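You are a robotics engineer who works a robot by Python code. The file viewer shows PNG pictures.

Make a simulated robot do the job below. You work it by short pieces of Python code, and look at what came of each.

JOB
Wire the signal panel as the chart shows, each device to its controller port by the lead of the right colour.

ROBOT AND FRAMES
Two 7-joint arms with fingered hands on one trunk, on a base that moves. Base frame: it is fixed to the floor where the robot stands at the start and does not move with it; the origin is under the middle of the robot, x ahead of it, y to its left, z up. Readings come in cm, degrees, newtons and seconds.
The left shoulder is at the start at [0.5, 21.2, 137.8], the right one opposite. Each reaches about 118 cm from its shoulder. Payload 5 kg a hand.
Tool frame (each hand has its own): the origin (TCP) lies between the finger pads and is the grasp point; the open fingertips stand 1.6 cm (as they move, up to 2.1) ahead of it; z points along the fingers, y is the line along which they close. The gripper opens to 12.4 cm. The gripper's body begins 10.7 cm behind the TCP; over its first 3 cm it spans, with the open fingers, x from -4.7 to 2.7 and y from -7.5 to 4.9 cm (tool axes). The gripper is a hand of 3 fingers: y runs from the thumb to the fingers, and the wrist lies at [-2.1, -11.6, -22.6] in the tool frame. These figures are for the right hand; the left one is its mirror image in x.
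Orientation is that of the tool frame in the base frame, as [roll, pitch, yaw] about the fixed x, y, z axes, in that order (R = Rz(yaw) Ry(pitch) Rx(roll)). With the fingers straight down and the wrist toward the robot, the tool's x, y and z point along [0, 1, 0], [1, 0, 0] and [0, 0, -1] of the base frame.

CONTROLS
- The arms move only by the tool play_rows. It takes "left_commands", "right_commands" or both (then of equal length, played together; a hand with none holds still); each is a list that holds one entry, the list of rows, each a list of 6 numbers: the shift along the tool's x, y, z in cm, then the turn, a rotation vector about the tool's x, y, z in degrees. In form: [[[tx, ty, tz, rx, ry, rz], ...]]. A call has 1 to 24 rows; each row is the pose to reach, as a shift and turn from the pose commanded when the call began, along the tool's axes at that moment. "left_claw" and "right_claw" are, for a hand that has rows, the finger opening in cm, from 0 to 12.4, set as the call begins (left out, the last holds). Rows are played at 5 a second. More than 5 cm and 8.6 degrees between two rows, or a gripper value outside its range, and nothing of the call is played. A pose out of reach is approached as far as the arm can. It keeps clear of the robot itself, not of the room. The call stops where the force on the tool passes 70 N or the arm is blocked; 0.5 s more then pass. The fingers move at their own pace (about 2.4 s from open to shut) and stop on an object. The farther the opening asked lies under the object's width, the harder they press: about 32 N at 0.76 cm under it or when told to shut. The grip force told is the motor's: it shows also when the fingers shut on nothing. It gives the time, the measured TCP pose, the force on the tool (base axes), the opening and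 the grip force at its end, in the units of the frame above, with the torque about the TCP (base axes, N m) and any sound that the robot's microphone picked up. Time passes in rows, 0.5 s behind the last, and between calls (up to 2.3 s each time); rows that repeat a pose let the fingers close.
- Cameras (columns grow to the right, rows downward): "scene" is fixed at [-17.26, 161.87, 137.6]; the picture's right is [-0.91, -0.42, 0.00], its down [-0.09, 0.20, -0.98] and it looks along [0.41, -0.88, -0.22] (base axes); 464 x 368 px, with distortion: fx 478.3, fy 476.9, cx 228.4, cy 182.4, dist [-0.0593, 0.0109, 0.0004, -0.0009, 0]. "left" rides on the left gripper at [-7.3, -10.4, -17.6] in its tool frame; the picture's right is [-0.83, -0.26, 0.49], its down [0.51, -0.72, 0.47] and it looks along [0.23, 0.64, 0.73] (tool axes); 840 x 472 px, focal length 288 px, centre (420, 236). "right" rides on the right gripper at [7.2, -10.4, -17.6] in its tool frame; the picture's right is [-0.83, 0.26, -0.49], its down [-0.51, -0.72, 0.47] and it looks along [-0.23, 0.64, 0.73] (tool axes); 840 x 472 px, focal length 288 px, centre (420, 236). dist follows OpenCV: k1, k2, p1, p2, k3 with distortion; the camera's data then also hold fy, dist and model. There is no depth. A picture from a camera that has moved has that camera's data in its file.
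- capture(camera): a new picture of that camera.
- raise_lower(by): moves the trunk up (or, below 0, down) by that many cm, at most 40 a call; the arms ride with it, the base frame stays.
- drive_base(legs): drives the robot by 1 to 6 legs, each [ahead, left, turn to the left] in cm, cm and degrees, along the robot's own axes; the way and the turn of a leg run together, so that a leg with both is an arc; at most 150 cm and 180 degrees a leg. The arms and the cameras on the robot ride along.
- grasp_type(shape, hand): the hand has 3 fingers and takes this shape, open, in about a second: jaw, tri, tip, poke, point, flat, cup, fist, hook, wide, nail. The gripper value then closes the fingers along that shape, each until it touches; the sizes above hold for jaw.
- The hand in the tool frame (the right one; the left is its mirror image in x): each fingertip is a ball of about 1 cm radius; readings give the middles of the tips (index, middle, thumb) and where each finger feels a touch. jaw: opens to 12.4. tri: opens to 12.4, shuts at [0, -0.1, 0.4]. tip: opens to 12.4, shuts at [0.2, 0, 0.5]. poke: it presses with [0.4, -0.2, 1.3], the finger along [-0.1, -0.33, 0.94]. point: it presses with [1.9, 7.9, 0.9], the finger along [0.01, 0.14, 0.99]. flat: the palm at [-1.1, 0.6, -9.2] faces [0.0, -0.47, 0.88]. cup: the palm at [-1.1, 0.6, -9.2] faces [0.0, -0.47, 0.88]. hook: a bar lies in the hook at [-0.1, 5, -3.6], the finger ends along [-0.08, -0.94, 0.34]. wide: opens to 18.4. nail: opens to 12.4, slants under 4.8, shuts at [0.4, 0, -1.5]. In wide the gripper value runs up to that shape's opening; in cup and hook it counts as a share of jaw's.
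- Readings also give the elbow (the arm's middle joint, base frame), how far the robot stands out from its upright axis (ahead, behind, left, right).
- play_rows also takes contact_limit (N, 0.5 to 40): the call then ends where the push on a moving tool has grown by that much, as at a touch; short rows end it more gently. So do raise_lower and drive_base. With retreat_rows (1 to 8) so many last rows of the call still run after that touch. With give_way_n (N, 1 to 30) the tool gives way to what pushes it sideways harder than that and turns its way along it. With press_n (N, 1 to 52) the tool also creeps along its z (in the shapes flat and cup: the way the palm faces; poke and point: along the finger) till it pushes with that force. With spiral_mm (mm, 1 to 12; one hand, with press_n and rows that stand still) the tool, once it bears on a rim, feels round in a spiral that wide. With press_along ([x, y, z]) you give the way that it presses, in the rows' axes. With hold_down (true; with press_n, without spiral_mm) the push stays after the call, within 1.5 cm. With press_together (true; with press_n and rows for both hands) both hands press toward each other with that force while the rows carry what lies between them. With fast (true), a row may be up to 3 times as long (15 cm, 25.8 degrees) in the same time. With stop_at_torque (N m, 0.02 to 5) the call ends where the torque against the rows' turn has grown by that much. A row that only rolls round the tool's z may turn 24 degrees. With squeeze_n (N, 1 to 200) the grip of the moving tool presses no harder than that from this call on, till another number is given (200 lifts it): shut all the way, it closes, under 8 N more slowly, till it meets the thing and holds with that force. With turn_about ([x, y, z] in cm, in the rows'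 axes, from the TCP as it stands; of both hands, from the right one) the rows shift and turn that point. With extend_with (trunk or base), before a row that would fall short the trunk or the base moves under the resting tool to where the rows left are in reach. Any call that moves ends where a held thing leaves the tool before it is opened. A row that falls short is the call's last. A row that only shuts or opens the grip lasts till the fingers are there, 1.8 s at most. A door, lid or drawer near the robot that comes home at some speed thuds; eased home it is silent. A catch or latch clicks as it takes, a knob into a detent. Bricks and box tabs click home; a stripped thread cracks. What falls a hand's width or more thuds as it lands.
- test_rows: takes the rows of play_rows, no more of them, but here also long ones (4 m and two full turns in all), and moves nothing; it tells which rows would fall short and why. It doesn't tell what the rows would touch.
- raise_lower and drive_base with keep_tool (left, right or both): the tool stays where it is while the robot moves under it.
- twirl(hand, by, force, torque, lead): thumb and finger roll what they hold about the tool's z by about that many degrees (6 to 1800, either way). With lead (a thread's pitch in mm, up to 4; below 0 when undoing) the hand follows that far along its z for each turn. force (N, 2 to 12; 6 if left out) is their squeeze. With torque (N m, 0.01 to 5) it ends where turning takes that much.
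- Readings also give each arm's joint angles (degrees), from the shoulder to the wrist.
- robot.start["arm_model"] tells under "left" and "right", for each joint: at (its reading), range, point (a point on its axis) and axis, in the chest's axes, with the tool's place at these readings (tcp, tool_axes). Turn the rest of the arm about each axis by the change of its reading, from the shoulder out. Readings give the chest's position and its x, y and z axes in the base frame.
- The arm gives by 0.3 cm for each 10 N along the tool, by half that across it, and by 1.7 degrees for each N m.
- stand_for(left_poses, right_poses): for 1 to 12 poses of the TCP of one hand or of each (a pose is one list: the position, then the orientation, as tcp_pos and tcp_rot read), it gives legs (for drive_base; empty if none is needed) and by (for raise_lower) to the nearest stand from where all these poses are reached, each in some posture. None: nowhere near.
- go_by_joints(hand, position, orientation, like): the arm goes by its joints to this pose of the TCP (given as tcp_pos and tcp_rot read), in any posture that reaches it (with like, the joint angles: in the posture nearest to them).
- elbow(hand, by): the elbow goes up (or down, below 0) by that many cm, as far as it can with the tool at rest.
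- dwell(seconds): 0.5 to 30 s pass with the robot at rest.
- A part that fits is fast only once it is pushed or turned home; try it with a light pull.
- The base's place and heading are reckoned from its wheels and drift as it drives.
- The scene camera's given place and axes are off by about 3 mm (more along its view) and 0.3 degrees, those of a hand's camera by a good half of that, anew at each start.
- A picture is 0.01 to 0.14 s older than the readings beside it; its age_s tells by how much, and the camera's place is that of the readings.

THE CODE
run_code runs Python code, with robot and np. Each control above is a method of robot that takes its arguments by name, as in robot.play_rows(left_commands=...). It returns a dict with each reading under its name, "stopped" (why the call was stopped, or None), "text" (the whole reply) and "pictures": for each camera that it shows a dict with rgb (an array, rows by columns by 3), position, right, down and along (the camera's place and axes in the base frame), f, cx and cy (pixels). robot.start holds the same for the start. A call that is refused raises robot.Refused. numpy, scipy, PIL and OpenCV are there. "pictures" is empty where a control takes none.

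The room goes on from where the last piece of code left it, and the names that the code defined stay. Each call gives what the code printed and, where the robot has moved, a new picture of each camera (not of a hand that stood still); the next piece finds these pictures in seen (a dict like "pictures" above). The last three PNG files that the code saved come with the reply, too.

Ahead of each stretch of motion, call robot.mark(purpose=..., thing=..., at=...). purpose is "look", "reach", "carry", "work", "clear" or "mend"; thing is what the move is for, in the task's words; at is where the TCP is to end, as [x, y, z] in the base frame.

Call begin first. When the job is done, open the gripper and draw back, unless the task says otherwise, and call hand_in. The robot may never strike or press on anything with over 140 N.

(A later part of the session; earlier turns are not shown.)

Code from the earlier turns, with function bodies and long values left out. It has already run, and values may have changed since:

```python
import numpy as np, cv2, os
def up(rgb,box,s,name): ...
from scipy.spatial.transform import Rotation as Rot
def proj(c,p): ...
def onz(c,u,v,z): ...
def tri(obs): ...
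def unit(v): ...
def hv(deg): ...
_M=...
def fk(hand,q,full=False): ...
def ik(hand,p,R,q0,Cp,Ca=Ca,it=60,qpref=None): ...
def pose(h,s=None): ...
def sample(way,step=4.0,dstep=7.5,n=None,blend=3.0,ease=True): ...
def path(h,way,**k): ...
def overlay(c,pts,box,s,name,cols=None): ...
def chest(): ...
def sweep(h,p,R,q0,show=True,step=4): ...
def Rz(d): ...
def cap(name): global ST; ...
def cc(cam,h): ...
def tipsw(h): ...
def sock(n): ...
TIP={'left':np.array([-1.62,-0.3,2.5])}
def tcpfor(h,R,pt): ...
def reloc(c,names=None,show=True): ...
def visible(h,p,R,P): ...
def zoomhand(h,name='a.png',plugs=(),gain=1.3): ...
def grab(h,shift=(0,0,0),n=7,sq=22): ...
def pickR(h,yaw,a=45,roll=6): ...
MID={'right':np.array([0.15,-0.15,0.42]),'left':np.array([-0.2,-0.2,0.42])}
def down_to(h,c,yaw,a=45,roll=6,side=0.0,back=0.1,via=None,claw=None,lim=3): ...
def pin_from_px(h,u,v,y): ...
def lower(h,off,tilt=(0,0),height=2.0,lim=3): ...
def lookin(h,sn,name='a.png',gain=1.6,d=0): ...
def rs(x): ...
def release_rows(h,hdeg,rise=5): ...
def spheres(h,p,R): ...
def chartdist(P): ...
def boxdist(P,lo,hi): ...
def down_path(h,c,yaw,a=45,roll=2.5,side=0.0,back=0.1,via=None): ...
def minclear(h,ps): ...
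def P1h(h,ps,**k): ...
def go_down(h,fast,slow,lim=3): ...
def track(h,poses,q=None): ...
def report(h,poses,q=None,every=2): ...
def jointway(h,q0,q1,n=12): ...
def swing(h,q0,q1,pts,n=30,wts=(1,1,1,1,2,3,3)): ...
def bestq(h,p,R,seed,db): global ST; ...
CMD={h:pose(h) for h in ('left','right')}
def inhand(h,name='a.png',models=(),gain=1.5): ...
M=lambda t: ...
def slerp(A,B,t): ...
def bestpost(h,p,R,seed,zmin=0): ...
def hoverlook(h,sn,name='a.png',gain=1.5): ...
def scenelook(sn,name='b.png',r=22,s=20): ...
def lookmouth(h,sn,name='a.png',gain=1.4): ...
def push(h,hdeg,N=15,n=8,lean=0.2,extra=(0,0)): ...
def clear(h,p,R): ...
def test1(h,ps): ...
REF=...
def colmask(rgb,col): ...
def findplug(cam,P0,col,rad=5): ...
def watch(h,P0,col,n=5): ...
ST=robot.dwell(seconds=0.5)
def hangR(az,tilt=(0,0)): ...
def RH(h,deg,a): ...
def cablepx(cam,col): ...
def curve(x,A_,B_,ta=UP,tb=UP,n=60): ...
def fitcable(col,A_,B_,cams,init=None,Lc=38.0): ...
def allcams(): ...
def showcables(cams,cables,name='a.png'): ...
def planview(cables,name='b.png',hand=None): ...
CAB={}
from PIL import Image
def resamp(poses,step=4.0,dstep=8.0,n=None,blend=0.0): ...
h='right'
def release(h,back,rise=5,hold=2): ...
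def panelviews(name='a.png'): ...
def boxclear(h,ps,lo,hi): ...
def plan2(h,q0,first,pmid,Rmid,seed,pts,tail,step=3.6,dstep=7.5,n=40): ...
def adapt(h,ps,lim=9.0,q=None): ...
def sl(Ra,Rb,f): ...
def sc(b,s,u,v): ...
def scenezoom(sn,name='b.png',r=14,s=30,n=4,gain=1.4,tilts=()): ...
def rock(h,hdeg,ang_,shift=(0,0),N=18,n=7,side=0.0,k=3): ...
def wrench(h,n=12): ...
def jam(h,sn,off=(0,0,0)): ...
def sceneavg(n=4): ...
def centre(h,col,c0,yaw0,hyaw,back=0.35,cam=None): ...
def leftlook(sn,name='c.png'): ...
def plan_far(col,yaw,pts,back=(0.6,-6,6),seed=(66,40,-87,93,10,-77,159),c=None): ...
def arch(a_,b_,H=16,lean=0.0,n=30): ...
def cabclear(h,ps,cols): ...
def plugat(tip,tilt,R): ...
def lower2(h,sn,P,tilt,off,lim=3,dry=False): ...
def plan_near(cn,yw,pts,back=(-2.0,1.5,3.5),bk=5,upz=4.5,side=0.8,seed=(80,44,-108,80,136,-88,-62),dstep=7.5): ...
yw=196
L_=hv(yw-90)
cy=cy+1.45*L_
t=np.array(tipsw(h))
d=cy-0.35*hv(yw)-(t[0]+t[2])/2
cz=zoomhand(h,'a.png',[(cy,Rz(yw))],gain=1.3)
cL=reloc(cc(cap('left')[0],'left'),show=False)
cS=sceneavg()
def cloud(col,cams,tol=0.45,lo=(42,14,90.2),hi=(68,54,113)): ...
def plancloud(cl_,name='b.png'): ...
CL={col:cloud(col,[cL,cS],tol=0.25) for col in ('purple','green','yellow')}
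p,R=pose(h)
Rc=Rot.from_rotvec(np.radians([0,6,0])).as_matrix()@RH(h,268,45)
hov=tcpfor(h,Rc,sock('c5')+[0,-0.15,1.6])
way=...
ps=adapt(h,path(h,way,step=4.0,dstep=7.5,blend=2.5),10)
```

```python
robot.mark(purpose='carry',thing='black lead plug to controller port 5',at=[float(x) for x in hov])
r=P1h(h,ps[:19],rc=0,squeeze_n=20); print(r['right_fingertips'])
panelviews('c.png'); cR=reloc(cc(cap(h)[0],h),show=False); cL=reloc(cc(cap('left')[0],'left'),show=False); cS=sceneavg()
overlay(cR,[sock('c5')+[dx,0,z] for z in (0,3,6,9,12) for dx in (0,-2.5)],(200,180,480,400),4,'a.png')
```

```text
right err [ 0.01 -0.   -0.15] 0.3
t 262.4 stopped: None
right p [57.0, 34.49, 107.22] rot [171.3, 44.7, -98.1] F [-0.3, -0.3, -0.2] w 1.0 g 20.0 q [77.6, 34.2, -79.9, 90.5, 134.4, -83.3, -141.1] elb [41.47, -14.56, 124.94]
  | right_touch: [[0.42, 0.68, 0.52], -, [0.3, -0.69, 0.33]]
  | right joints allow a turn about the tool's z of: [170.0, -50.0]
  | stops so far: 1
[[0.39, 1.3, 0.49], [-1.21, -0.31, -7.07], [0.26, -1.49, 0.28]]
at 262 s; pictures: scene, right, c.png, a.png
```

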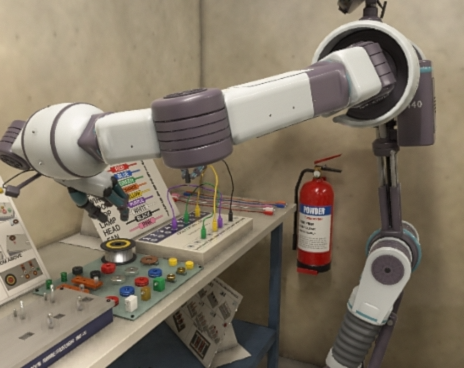

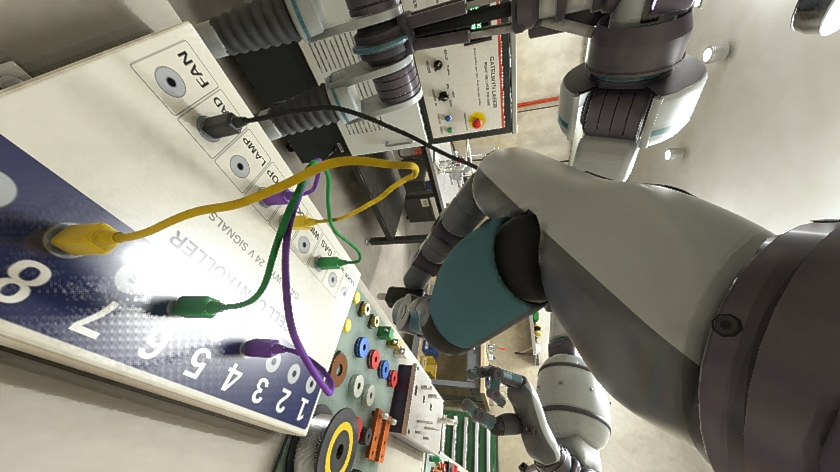

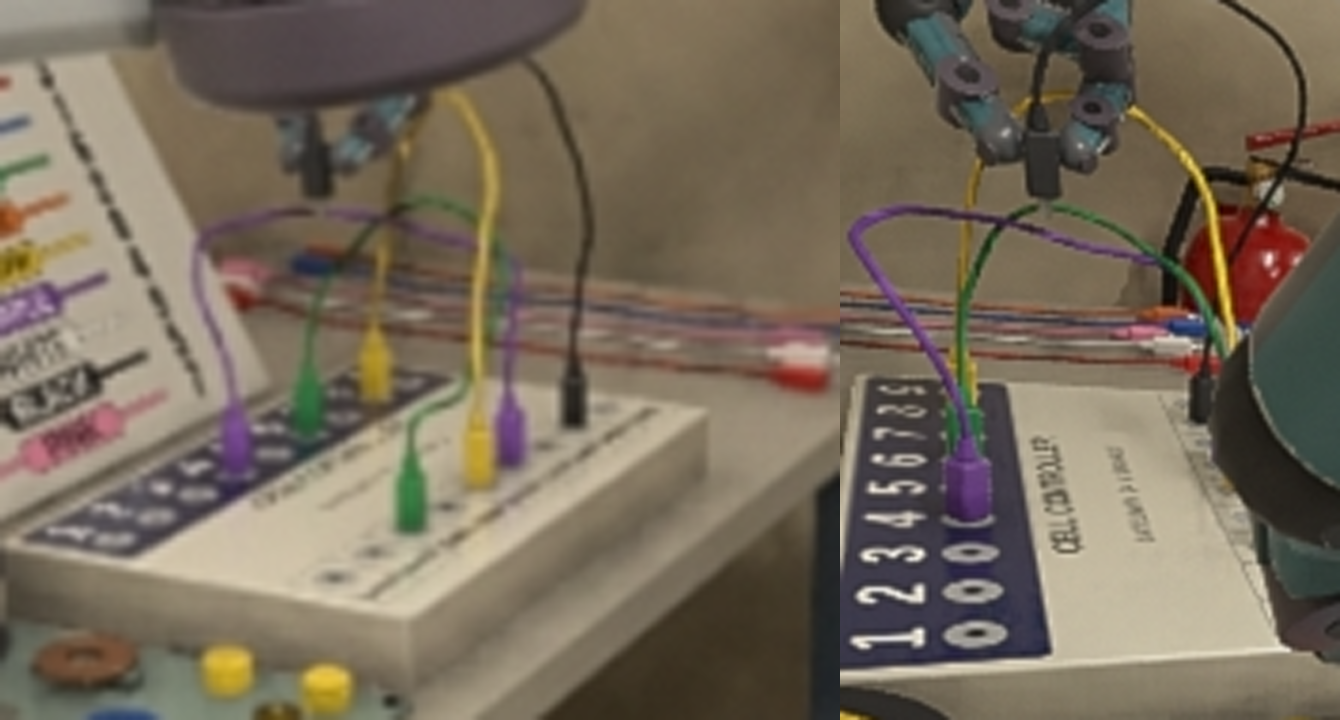

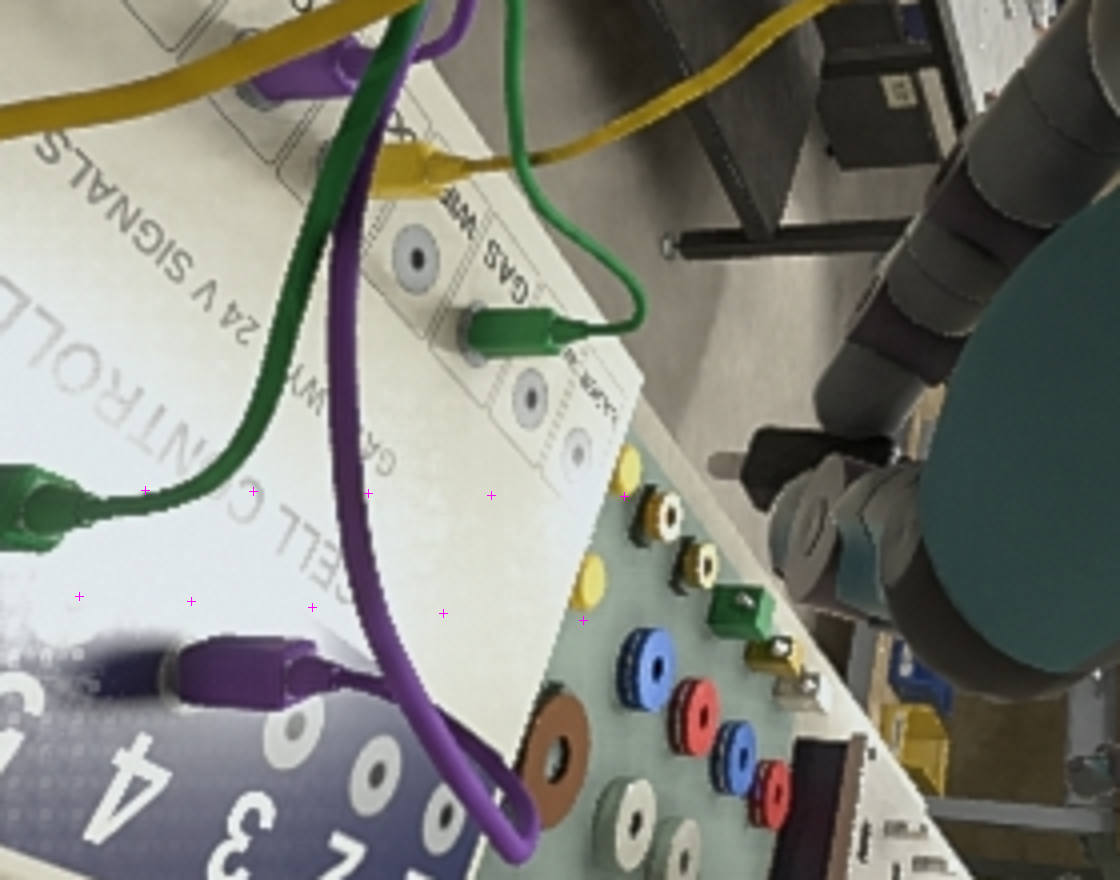

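```python
ps2=path(h,[((58.6,34.6,100),Rc),(hov+[-0.6,0,1.5],Rc),(hov,Rc)],step=2.8,blend=1.5)
r=P1h(h,ps2); print(r['right_fingertips'],r['right_torque'])
cam,c=hoverlook(h,'c5','a.png',gain=1.2); cs,b=scenezoom('c5','b.png',r=18,s=22); panelviews('c.png')
```

```text
right err [-0.19  0.07 -0.16] 0.3
t 264.3 stopped: None
right p [59.79, 34.29, 94.66] rot [171.3, 44.7, -98.1] F [0.6, -0.6, -0.1] w 0.84 g 8.8 q [71.3, 29.4, -83.0, 77.6, 130.4, -84.2, -152.4] elb [41.48, -10.75, 119.84]
  | right_touch: [[0.14, 0.77, 0.52], -, [-0.22, -0.69, 0.35]]
  | right joints allow a turn about the tool's z of: [180.0, -40.0]
  | stops so far: 1
[[0.39, 1.3, 0.49], [-1.21, -0.31, -7.07], [-0.31, -1.52, 0.31]] [0.0, -0.02, -0.04]
reloc [('c1', [0.07, -0.41]), ('c2', [0.06, -0.37]), ('c7', [0.04, -0.33]), ('c9', [0.05, -0.28]), ('d4', [0.01, -0.29]), ('d7', [0.03, -0.28]), ('d9', [0.03, -0.25])] [-0.02  0.28  0.08 -0.02 -0.14  0.05] 0.23487571978600386
at 265 s; pictures: scene, right, a.png, b.png, c.png
```

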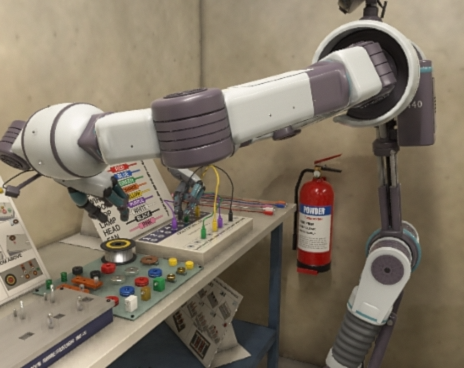

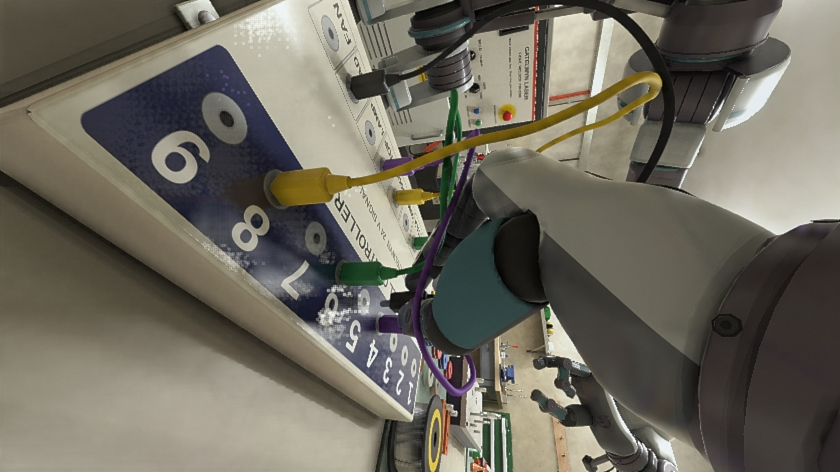

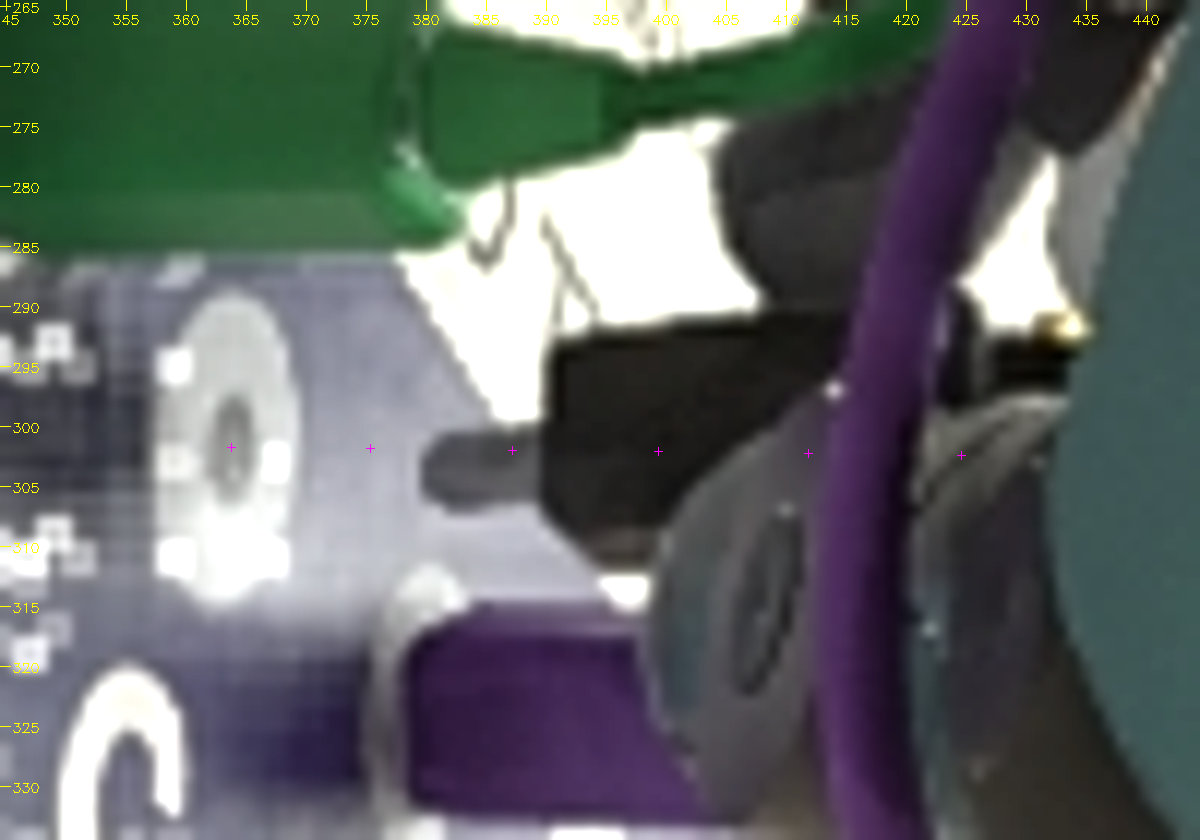

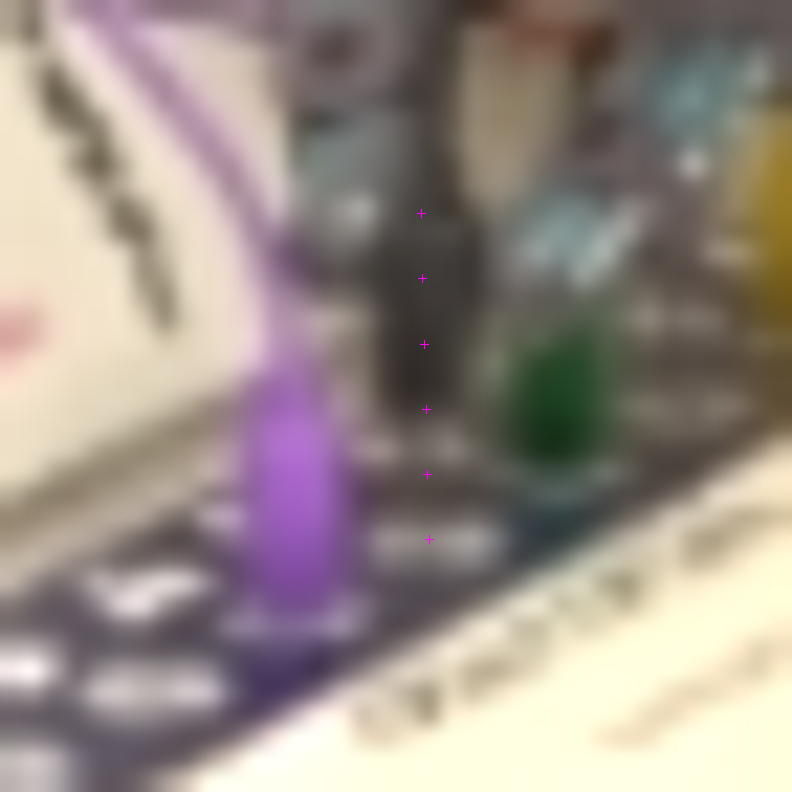

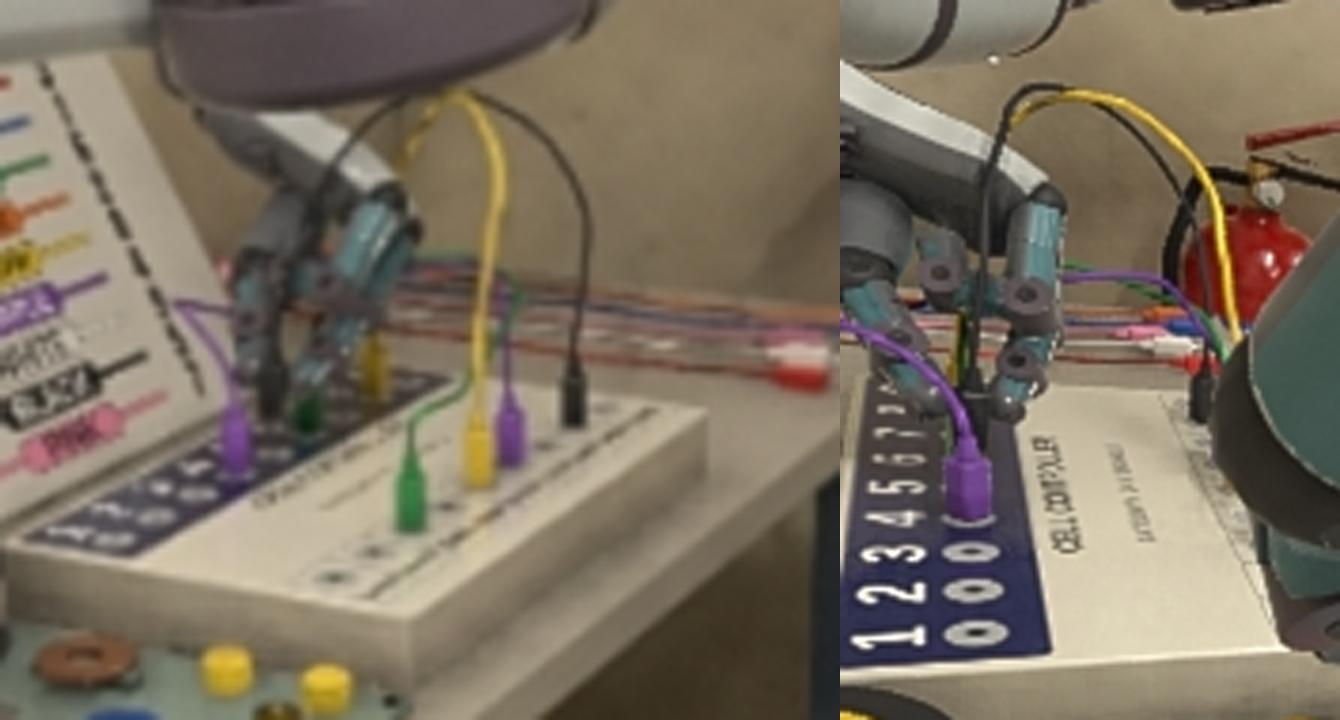

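```python
cl,bl=leftlook('c5','a.png'); up(np.clip(np.asarray(cl['rgb'])*1.7,0,255),bl,20,'b.png')
for z in (1.1,1.2,1.3,1.4,1.5): print(z,onz(c,379.9,304.2,90+z)-sock('c5'))
off=c['position']-cc(cam,h)['position']; t=np.array(tipsw(h))-sock('c5')+off; print(t[[0,2]],(t[0]+t[2])/2)
P,e=tri([(c,379.9,304.2),(cs,*sc(b,22,405,470))]); print(P-sock('c5'),e)
```

```text
1.1 [-0.16  0.64  1.1 ]
1.2 [-0.05  0.45  1.2 ]
1.3 [0.06 0.25 1.3 ]
1.4 [0.16 0.06 1.4 ]
1.5 [ 0.27 -0.14  1.5 ]
[[-1.75 -0.45  4.27]
 [ 1.13 -0.18  4.58]] [-0.31 -0.31  4.42]
[-0.    0.49  1.2 ] [0.06, 0.06]
at 265 s; pictures: a.png, b.png
```

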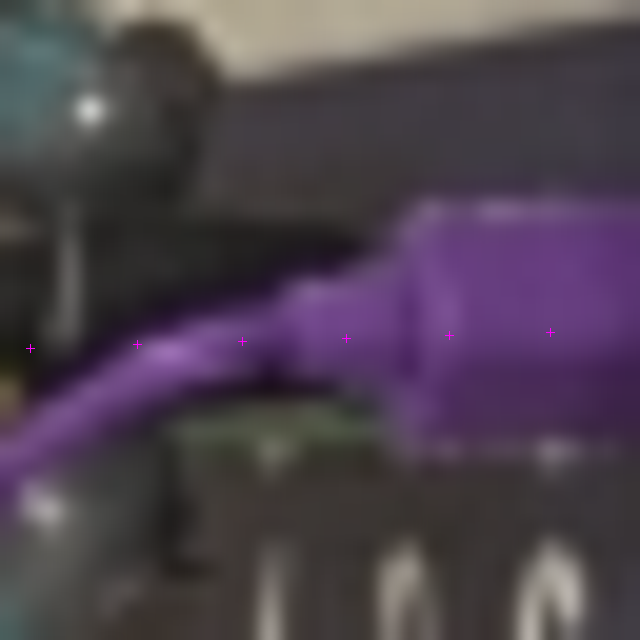

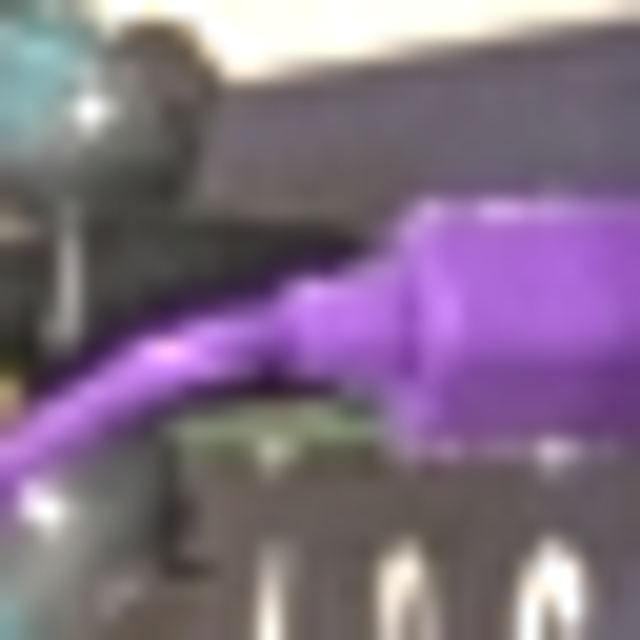

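```python
robot.mark(purpose='work',thing='black lead plug into controller port 5',at=[60.2,34.2,92.3])
r=lower2(h,'c5',np.array([-0.06,0.44,1.2]),(-6.0,-5.8),off)
c2=lookmouth(h,'c5','a.png',gain=1.5); off=c2['position']-cc(cap(h)[0],h)['position']; jam(h,'c5',off); cs,b=scenezoom('c5','b.png',r=14,s=22)
```

```text
[ 1.75 -0.68  3.19] every row is in reach {'chart': (2.9, 22, 8), 'wall': (12.7, 22, 1), 'panel': (0.5, 0, 8), 'table': (4.5, 0, 8)}
right err [0.09 0.02 0.59] 0.31
t 266.7 stopped: stopped in row 9 (right hand): the force on the tool changed by as much as was asked; the commanded pose now lies on the row's line, as far along as the tool got
right p [60.32, 34.23, 93.15] rot [165.1, 37.9, -102.0] F [0.3, 0.7, -0.6] w 0.5 g 13.9 q [72.8, 25.8, -85.5, 71.6, 131.6, -88.6, -148.0] elb [43.23, -7.99, 120.05]
  | right_touch: [[0.06, 0.62, 0.62], -, [-0.2, -0.7, 0.46]]
  | right joints allow a turn about the tool's z of: [170.0, -40.0]
  | stops so far: 1
  | stopped in row 9 (right hand): the force on the tool changed by as much as was asked; the commanded pose now lies on the row's line, as far along as the tool got
depth 0.40897798078432857
F [ 0.3  0.7 -0.6] T [-1. -1. -2.] top pressed toward (N cm): [-0.1 -2.9]
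at 267 s; pictures: scene, right, a.png, b.png
```

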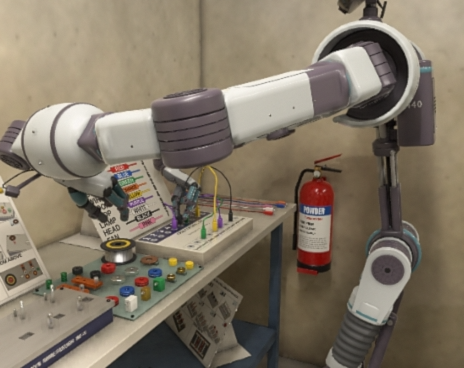

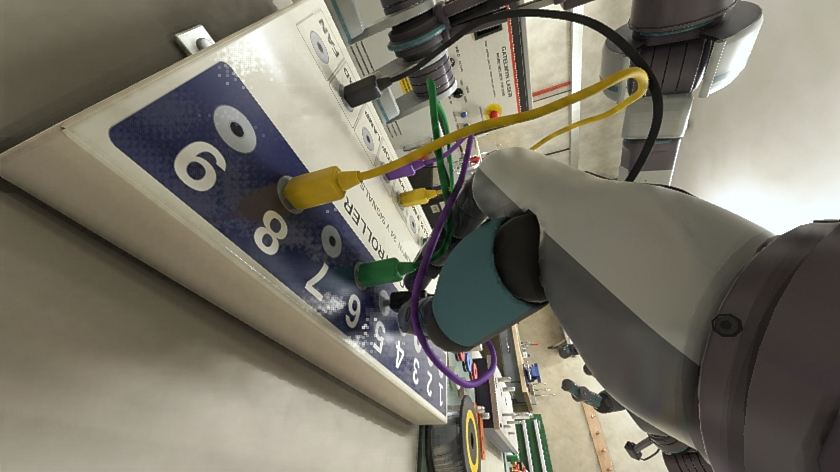

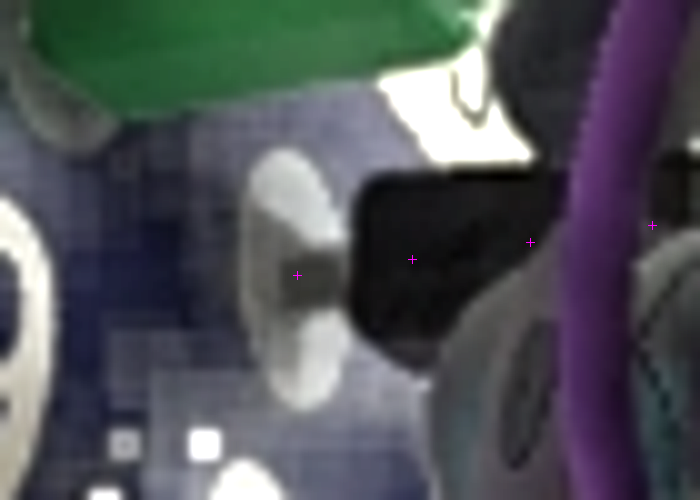

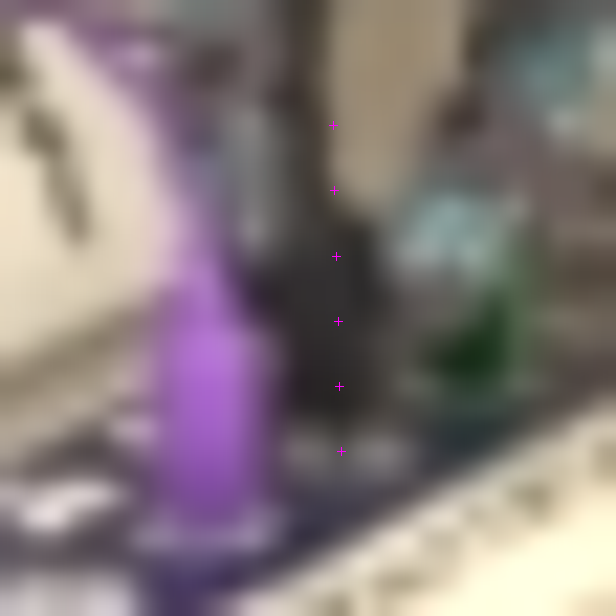

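```python
r=push(h,264,N=18,lean=0.1,n=9); jam(h,'c5',off)
c2=lookin(h,'c5','a.png',gain=1.7,d=0.0); print(np.array(tipsw(h))-sock('c5')+off)
```

```text
right err [ 0.12 -0.44 -1.1 ] 0.24
t 269.0 stopped: None
right p [60.45, 33.89, 92.05] rot [165.0, 38.1, -102.3] F [-0.9, -5.5, 17.8] w 0.29 g 19.9 q [71.7, 25.3, -85.0, 70.1, 131.1, -89.1, -149.1] elb [42.7, -7.48, 119.3]
  | left_mean force: [0.15, 0.08, 0.14]
  | right_mean force: [-2.03, -4.34, 13.71]
  | right_touch: [[0.11, 0.78, 0.63], -, [-0.49, -0.47, 0.42]]
  | right joints allow a turn about the tool's z of: [170.0, -40.0]
  | heard: snap
  | stops so far: 1
SNAP [[0.29, 1.33, 0.6], [-1.21, -0.31, -7.07], [-0.62, -1.25, 0.31]]
F [-0.9 -5.5 17.8] T [ 6. 12. -4.] top pressed toward (N cm): [-5.5 -1.3]
[[-1.17 -0.88  1.68]
 [ 1.65 -4.7   8.1 ]
 [ 1.54 -0.49  1.93]]
at 269 s; pictures: scene, right, a.png
```

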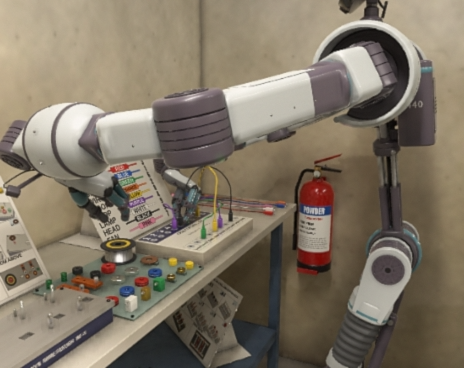

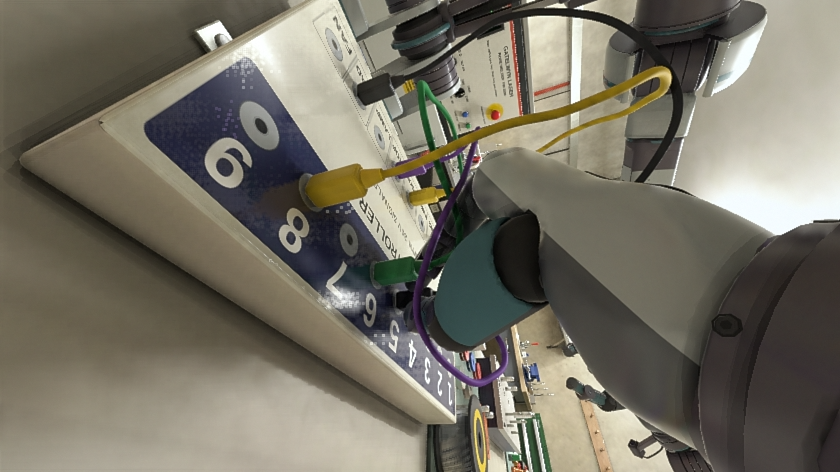

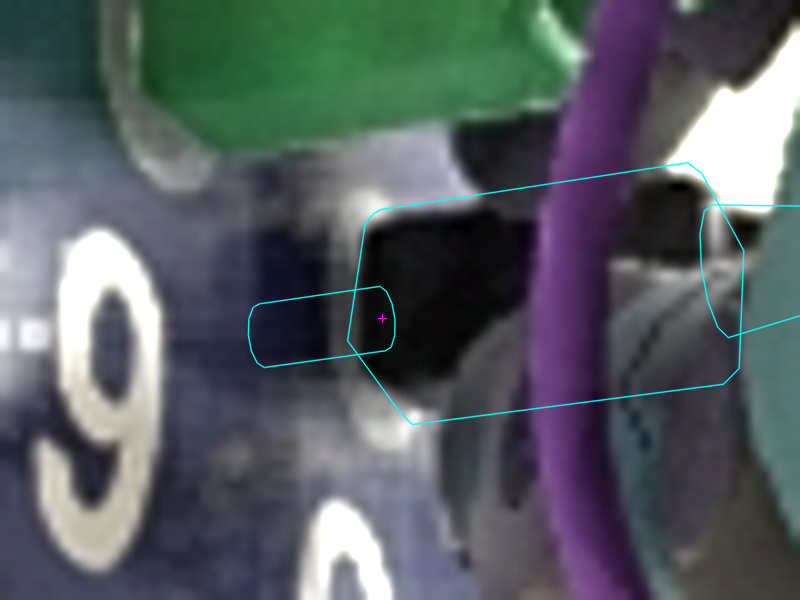

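```python
C,A=chest(); rg=_M[h]['rg']
def feas(h,p,R,seeds,C_=None):
    best=None; C0,A=chest(); C_=C0 if C_ is None else C_; rg=_M[h]['rg']
    for s in seeds:
        q,ok=ik(h,p,R,np.array(s,float),C_,A)
        if ok:
            m=np.min(np.minimum(q-rg[:,0],rg[:,1]-q))
            if best is None or m>best[0]: best=(m,q)
    return best
seeds=[(100,0,-128,120,50,-105,95),(120,10,-135,130,70,-85,100),(130,-10,-140,125,80,-80,100),(110,30,-125,130,60,-80,60)]
for hd in (85,104,125):
    R_=RH(h,hd,45); print('h',hd)
    for z in (110,120):
        for x in (36,40,44):
            print(z,x,[ (lambda b:None if b is None else int(b[0]))(feas(h,np.array([x,y,z],float),R_,seeds)) for y in (5,15,25,35,45,52)])
for sn in ('d1','d2','d4'):
  for hd in (100,110):
    R_=Rot.from_rotvec(np.radians([3,-8,0])).as_matrix()@RH(h,hd,45); b=feas(h,tcpfor(h,R_,sock(sn)),R_,seeds); print(sn,hd,b)
```

```text
h 85
110 36 [None, None, 6, 10, 2, None]
110 40 [None, 0, 9, 11, 3, 0]
110 44 [None, 5, 13, 13, 5, 0]
120 36 [None, None, 4, 10, 6, 0]
120 40 [None, None, 8, 11, 7, 0]
120 44 [None, 3, 11, 12, 8, 1]
h 104
110 36 [None, None, None, 9, 2, 0]
110 40 [None, None, 1, 12, 4, 0]
110 44 [None, None, 5, 15, 6, 2]
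120 36 [None, None, None, 7, 7, 1]
120 40 [None, None, None, 10, 9, 3]
120 44 [None, None, 3, 14, 11, 4]
h 125
110 36 [None, None, None, 0, 3, 3]
110 40 [None, None, None, 3, 6, 6]
110 44 [None, None, None, 6, 10, 9]
120 36 [None, None, None, None, 10, 5]
120 40 [None, None, None, 1, 13, 8]
120 44 [None, None, None, 4, 15, 11]
d1 100 (np.float64(2.8561183249266975), array([  92.78,  -19.1 , -123.35,   96.24,   51.38, -112.14,   99.16]))
d1 110 (np.float64(4.810667228100382), array([  93.48,  -18.19, -124.89,  101.01,   44.57, -109.92,   94.78]))
d2 100 (np.float64(2.4619043608586253), array([  93.6 ,  -15.43, -124.23,  101.46,   50.62, -112.54,  101.24]))
d2 110 (np.float64(5.749696602936197), array([  95.61,  -15.61, -126.96,  105.99,   45.18, -109.25,   98.05]))
d4 100 (np.float64(4.180948211116512), array([ 107.47,  -18.82, -136.23,  110.84,   61.8 ,  -98.66,  114.89]))
d4 110 (np.float64(5.345006055113998), array([  97.26,   -8.84, -130.06,  114.97,   42.42, -109.65,  101.69]))
at 269 s; pictures: none, as the robot has not moved
```

```python
Rn=pickR(h,180,45,2.5); gn=np.array([43.55,-1.4,87.3])-Rn@MID[h]
qn,ok=ik(h,gn,Rn,np.array([82,49,-108,82,134,-87,-60.]),C,A); print(qn,ok)
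Rd=Rot.from_rotvec(np.radians([0,-4,0])).as_matrix()@RH(h,106,45); pd=np.array([40.5,50,99.])
qd,ok=ik(h,pd,Rd,np.array([100,-19,-128,108,58,-105,105.]),C,A); print(qd,ok)
def hangpt(p,R):
    pin=R@np.array([0.707,0,0.707]); back=R@np.array([0.707,0,-0.707]); tail=p-1.8*pin; d=-pin
    hz=d*[1,1,0]; w=np.linalg.norm(hz); dirn=unit(hz+(-back*[1,1,0])*max(d[2],0)+1e-6)
    return tail+dirn*5.5,38.5-4.5*max(d[2],0)+1.5*max(-d[2],0)
def trail(ps,B0):
    B=np.array(B0,float); out=[]
    for p_,R_ in ps:
        H,L=hangpt(p_,R_); dz=H[2]-86.8
        if dz>=L or B[0]<38.5: B=np.array([H[0],H[1],H[2]-L])
        else:
            r_=np.sqrt(L*L-dz*dz)*0.9+(4 if dz<15 else 0); v=B[:2]-H[:2]
            if np.linalg.norm(v)>r_: B[:2]=H[:2]+unit(v)*r_
            B[2]=86.8
        out.append(B.copy())
    return out
p1=gn+[0,0,4]
qa=track(h,sample([(gn,Rn),(p1,Rn)]),qn)[-1]['q'] if False else ik(h,p1,Rn,qn,C,A)[0]
Rm=pickR(h,170,55,0); pm=np.array([36,14,123.]); qm,ok=ik(h,pm,Rm,np.array([100,60,-100,120,130,-90,-50.]),C,A); print(qm,ok)
for q_,E_ in sweep(h,pm,Rm,qm,show=False)[::3]: print(np.round(q_),np.round(E_))
```

```text
[  77.89   57.11 -107.79   85.52  134.48  -78.91  -63.06] True
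[ 103.14  -23.   -122.16  107.99   63.38 -110.82  102.8 ] True
[100.79  67.41 -99.71 119.76 151.75 -74.33 -21.41] True
[ 128.   61. -133.  120.  163.  -69.  -35.] [ 25. -31. 149.]
[ 115.   65. -117.  120.  157.  -72.  -28.] [ 24. -33. 144.]
[ 101.   67. -100.  120.  152.  -74.  -21.] [ 24. -33. 139.]
[ 86.  68. -82. 120. 147. -77. -16.] [ 23. -33. 134.]
[ 72.  66. -65. 120. 143. -81. -11.] [ 23. -33. 130.]
[ 58.  62. -48. 120. 139. -86.  -5.] [ 23. -31. 124.]
[ 46.  55. -32. 120. 133. -93.   3.] [ 23. -28. 117.]
[  39.   44.  -18.  120.  128. -103.   11.] [ 24. -23. 110.]
[  35.   30.   -7.  120.  124. -115.   20.] [ 25. -14. 103.]
at 269 s; pictures: none, as the robot has not moved
```

```python
for uv in ((305,272),(250,232),(170,195)): print(uv,onz(cz,*uv,0.0))
print('argon',onz(cz,262,385,0),onz(cz,235,350,0))
def posture(h,p,R,seeds,dC):
    C,A=chest(); C=C+np.array(dC); rg=_M[h]['rg']; res=[]
    for s in seeds:
        q,ok=ik(h,p,R,np.array(s,float),C,A)
        if not ok: continue
        for sg in (-1,1):
            qq=q.copy(); last=None
            for k in range(25):
                T,Ax,pts,axs=fk(h,qq,True); res.append((qq.copy(),C+A@pts[3]))
                J=np.vstack([np.cross(axs,T-pts).T,30*axs.T]); n=np.linalg.svd(J)[2][-1]
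                n=n*sg*np.sign(n[2]) if last is None else (n if n@last>0 else -n); last=n
                q2=qq+n*12
                if (q2<rg[:,0]).any() or (q2>rg[:,1]).any(): break
                qq,ok=ik(h,p,R,q2,C,A,it=12)
                if not ok: break
        break
    if not res: return 'none'
    m=[np.min(np.minimum(q-rg[:,0],rg[:,1]-q)) for q,E in res]; i=int(np.argmax(m)); Es=np.array([E for q,E in res])
    return 'm%d ymin%d z%d-%d'%(m[i],Es[:,1].min(),Es[:,2].min(),Es[:,2].max())
def tl(a,b): return Rot.from_rotvec(np.radians([-b,a,0])).as_matrix()
sN=[(82,45,-108,82,134,-87,-60)]; sF=[(60,35,-80,75,10,-75,155)]; sD=seeds; sC=[(70,30,-82,75,130,-88,-150)]
keys=[('nred',(43.9,-1.4,87.5),pickR(h,180,45,2.5),sN),('norg',(44.3,-16.3,87.5),pickR(h,185,45,2.5),sN),('fwhite',(87,-5.2,87.5),pickR(h,2,45,2.5),sF),('fpink',(88.7,-8.9,87.5),pickR(h,2,45,2.5),sF),('forg',(86,-16,87.5),pickR(h,2,45,2.5),sF),
('d1',(47.3,51,92.5),tl(-8,-3)@RH(h,104,45),sD),('d9',(47.3,20.5,92.5),tl(-8,-3)@RH(h,104,45),sD),('d9f',(42,20.5,96),RH(h,104,45),sD),('c9',(60.3,19.2,92.5),tl(8,3)@RH(h,266,45),sC),('hi',(35,14,123),pickR(h,180,50,0),[(100,60,-100,110,150,-75,-25)])]
for dC in ((0,0,0),(0,10,0),(-6,6,0),(-6,10,0),(-6,14,0),(-9,8,0)):
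    print(dC,[(n,posture(h,np.array(p_,float),R_,s,dC)) for n,p_,R_,s in keys])
```

```text
(305, 272) [-66.48  24.99   0.  ]
(250, 232) [-133.18   33.55    0.  ]
(170, 195) [-273.8    36.59    0.  ]
argon [-41.02 -23.27  -0.  ] [-67.1  -20.24  -0.  ]
(0, 0, 0) [('nred', 'm33 ymin-29 z106-135'), ('norg', 'm25 ymin-30 z114-135'), ('fwhite', 'm42 ymin-18 z95-121'), ('fpink', 'm44 ymin-19 z97-124'), ('forg', 'm48 ymin-23 z96-125'), ('d1', 'm3 ymin27 z132-136'), ('d9', 'm5 ymin0 z134-141'), ('d9f', 'm6 ymin0 z135-147'), ('c9', 'm17 ymin-18 z107-131'), ('hi', 'm23 ymin-32 z108-150')]
(0, 10, 0) [('nred', 'm28 ymin-20 z109-135'), ('norg', 'm18 ymin-20 z117-133'), ('fwhite', 'm47 ymin-12 z96-125'), ('fpink', 'm48 ymin-12 z98-127'), ('forg', 'm54 ymin-16 z98-128'), ('d1', 'm8 ymin30 z134-141'), ('d9', 'm9 ymin-13 z91-138'), ('d9f', 'm2 ymin-2 z135-142'), ('c9', 'm11 ymin-12 z111-129'), ('hi', 'm19 ymin-25 z113-150')]
(-6, 6, 0) [('nred', 'm27 ymin-21 z109-134'), ('norg', 'm17 ymin-20 z117-131'), ('fwhite', 'm44 ymin-10 z100-126'), ('fpink', 'm44 ymin-10 z101-129'), ('forg', 'm50 ymin-14 z101-126'), ('d1', 'm9 ymin23 z127-141'), ('d9', 'm17 ymin-12 z89-141'), ('d9f', 'm10 ymin-8 z128-147'), ('c9', 'm9 ymin-9 z112-126'), ('hi', 'm20 ymin-26 z113-150')]
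(-6, 10, 0) [('nred', 'm24 ymin-17 z112-134'), ('norg', 'm13 ymin-15 z119-130'), ('fwhite', 'm46 ymin-8 z100-126'), ('fpink', 'm46 ymin-7 z102-128'), ('forg', 'm52 ymin-11 z102-128'), ('d1', 'm10 ymin23 z127-145'), ('d9', 'm15 ymin-12 z90-140'), ('d9f', 'm8 ymin-12 z90-144'), ('c9', 'm6 ymin-7 z114-124'), ('hi', 'm18 ymin-23 z118-152')]
(-6, 14, 0) [('nred', 'm22 ymin-13 z113-133'), ('norg', 'm9 ymin-10 z122-127'), ('fwhite', 'm48 ymin-5 z101-126'), ('fpink', 'm48 ymin-4 z103-128'), ('forg', 'm51 ymin-7 z103-128'), ('d1', 'm11 ymin24 z128-146'), ('d9', 'm14 ymin-11 z90-139'), ('d9f', 'm6 ymin-11 z90-143'), ('c9', 'm3 ymin-4 z117-122'), ('hi', 'm16 ymin-20 z119-151')]
(-9, 8, 0) [('nred', 'm22 ymin-17 z111-133'), ('norg', 'm11 ymin-15 z120-128'), ('fwhite', 'm43 ymin-6 z102-127'), ('fpink', 'm45 ymin-5 z105-128'), ('forg', 'm48 ymin-10 z104-127'), ('d1', 'm12 ymin20 z124-145'), ('d9', 'm19 ymin-12 z89-142'), ('d9f', 'm12 ymin-12 z89-144'), ('c9', 'm5 ymin-5 z115-123'), ('hi', 'm18 ymin-23 z116-150')]
at 269 s; pictures: none, as the robot has not moved
```

```python
CAB['black']=arch('d8','c5',15)
p,R=pose(h); Rn=pickR(h,182,45,2.5); R0=RH(h,262,52)
way=[(p+[0.8,-1.2,3.5],R),(p+[3.5,-4,11],sl(R,R0,0.7)),((65,18,106),sl(R0,Rn,0.15)),((59,-3,100),sl(R0,Rn,0.7))]
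ps=sample([(p,R)]+[(np.array(a,float),b) for a,b in way],step=4.2,dstep=7.5,blend=2.5)
tr=report(h,ps); print(len(ps),cabclear(h,ps,['yellow','black']),test1(h,ps))
```

```text
0 ok [61. 33. 94.] [  73.   26.  -85.   71.  132.  -90. -148.] dq 1 E [ 43.  -8. 120.] W [ 75.  20. 110.]
2 ok [ 63.  30. 101.] [  78.   31.  -83.   78.  130.  -87. -144.] dq 4 E [ 43. -12. 125.] W [ 75.  17. 119.]
4 ok [ 65.  23. 105.] [  81.   38.  -83.   81.  131.  -89. -136.] dq 4 E [ 41. -17. 128.] W [ 75.  10. 124.]
6 ok [ 64.  16. 105.] [  84.   42.  -85.   81.  132.  -91. -127.] dq 5 E [ 39. -20. 130.] W [ 76.   4. 125.]
8 ok [ 63.  11. 104.] [  84.   45.  -88.   80.  133.  -93. -117.] dq 5 E [ 37. -22. 130.] W [ 75.  -0. 123.]
10 ok [ 62.   6. 103.] [  85.   48.  -91.   78.  133.  -94. -107.] dq 5 E [ 36. -23. 131.] W [ 75.  -4. 121.]
12 ok [ 60.   1. 101.] [ 85.  49. -94.  75. 134. -96. -97.] dq 5 E [ 35. -24. 131.] W [ 75.  -9. 119.]
14 ok [ 59.  -3. 100.] [ 85.  51. -96.  72. 134. -98. -91.] dq 2 E [ 34. -25. 131.] W [ 75. -13. 117.]
{'chart': (3.0, 22, 0), 'wall': (11.8, 22, 5), 'panel': (1.9, 0, 0), 'table': (5.9, 0, 0)}
15 [0.1, -1.1, -0.3, 0.4, 2.0, 4.9, 7.3, 8.8, 10.3, 11.8, 13.5, 15.3, 17.1, 19.1, 20.2] every row is in reach
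at 269 s; pictures: scene
```

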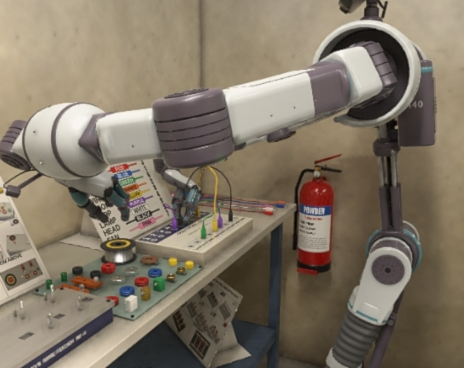

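```python
hold,_=release(h,264,hold=3)
robot.mark(purpose='clear',thing='black lead plug in port 5',at=[65.0,23.0,105.0])
r=P1h(h,hold+ps[:5],rc=2.3); panelviews('c.png')
```

```text
right err [-0.04  0.05  0.42] 0.14
t 271.9 stopped: None
right p [64.49, 23.37, 105.1] rot [173.1, 31.8, -106.7] F [-0.2, -0.6, -0.1] w 2.3 g 0.0 q [81.8, 37.9, -83.1, 81.5, 130.9, -88.8, -136.0] elb [40.82, -16.92, 127.79]
  | right joints allow a turn about the tool's z of: [150.0, -50.0]
  | stops so far: 1
at 272 s; pictures: scene, right, c.png
```

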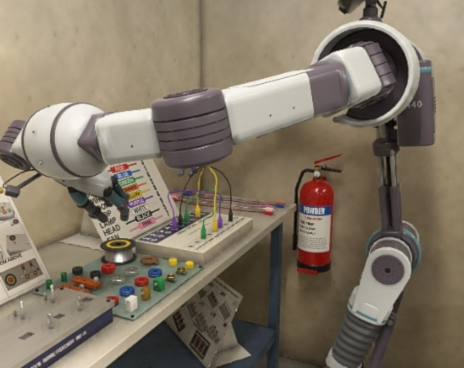

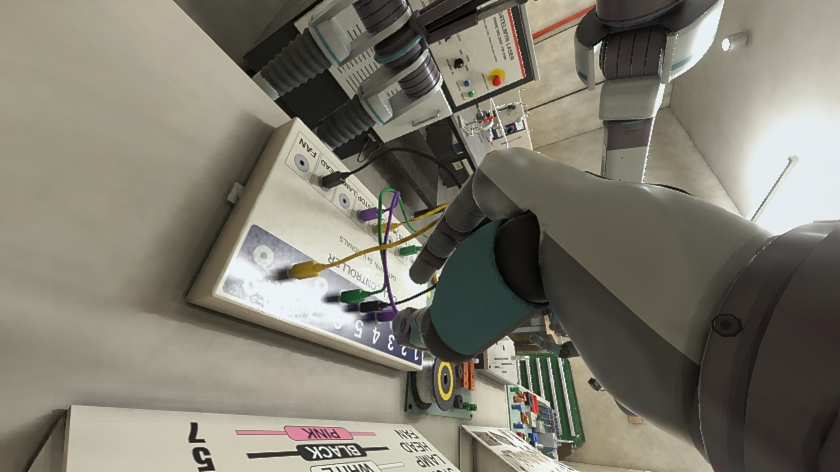

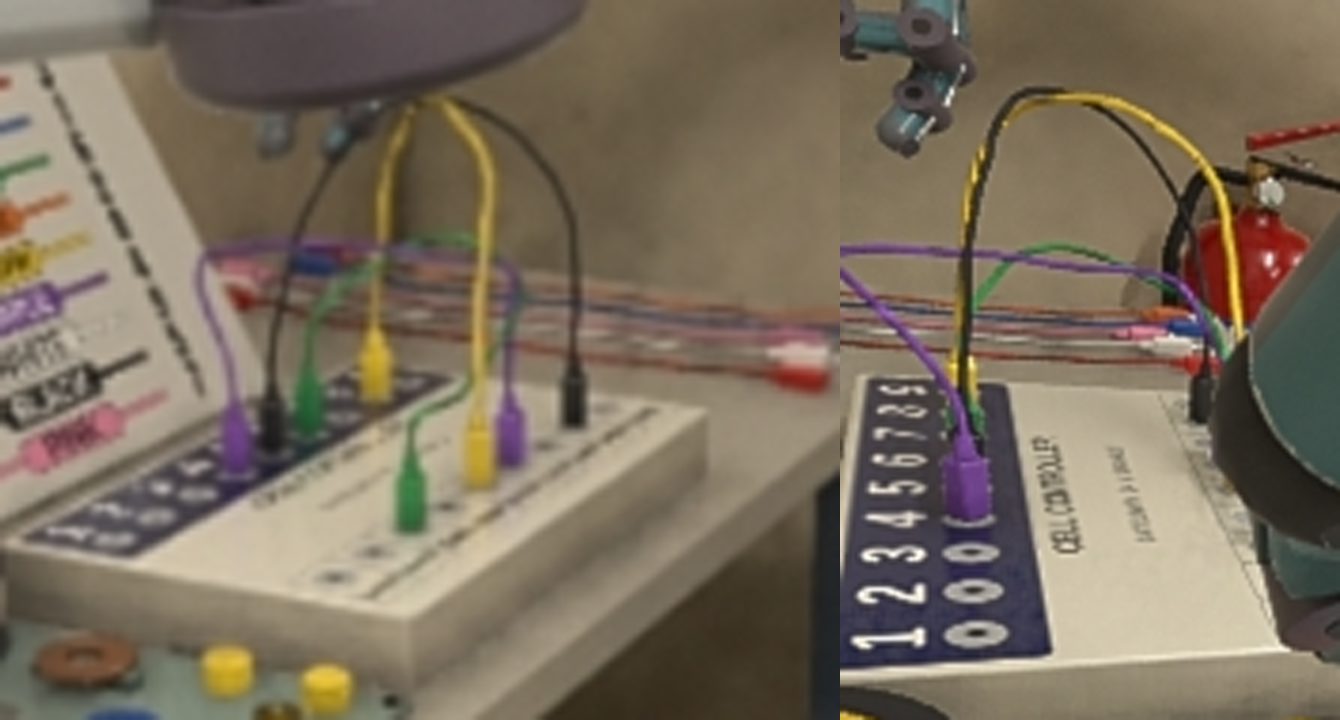

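```python
robot.mark(purpose='reach',thing='red lead, near plug',at=[43.9,-1.4,87.5])
r=P1h(h,ps[5:],quiet=True); print(r['stopped'])
r=robot.drive_base(legs=[[-6,6,0]]); ST=r; print(r['stopped'],r['robot x, y, heading'],r['chest position'])
for k in ('left','right'): CMD[k]=pose(k); print(k,pose(k)[0])
camB=cc(cap(h)[0],h); cRr=reloc(camB); cl0=cc(cap('left')[0],'left'); cL=reloc(cl0)
print(cRr['position']-camB['position'],cL['position']-cl0['position'])
```

```text
None
None [-3.8, 36.88, -0.1] [-5.46, 36.91, 138.18]
left [ 46.31  83.83 105.75]
right [52.87  2.99 99.96]
no sockets
reloc [('d1', [-0.13, -0.38]), ('d2', [-0.15, -0.45])] [ 0.04  0.02 -0.07  0.09 -0.03  0.04] 0.06637189090906759
[0. 0. 0.] [ 0.04  0.02 -0.07]
at 276 s; pictures: scene, right, left
```

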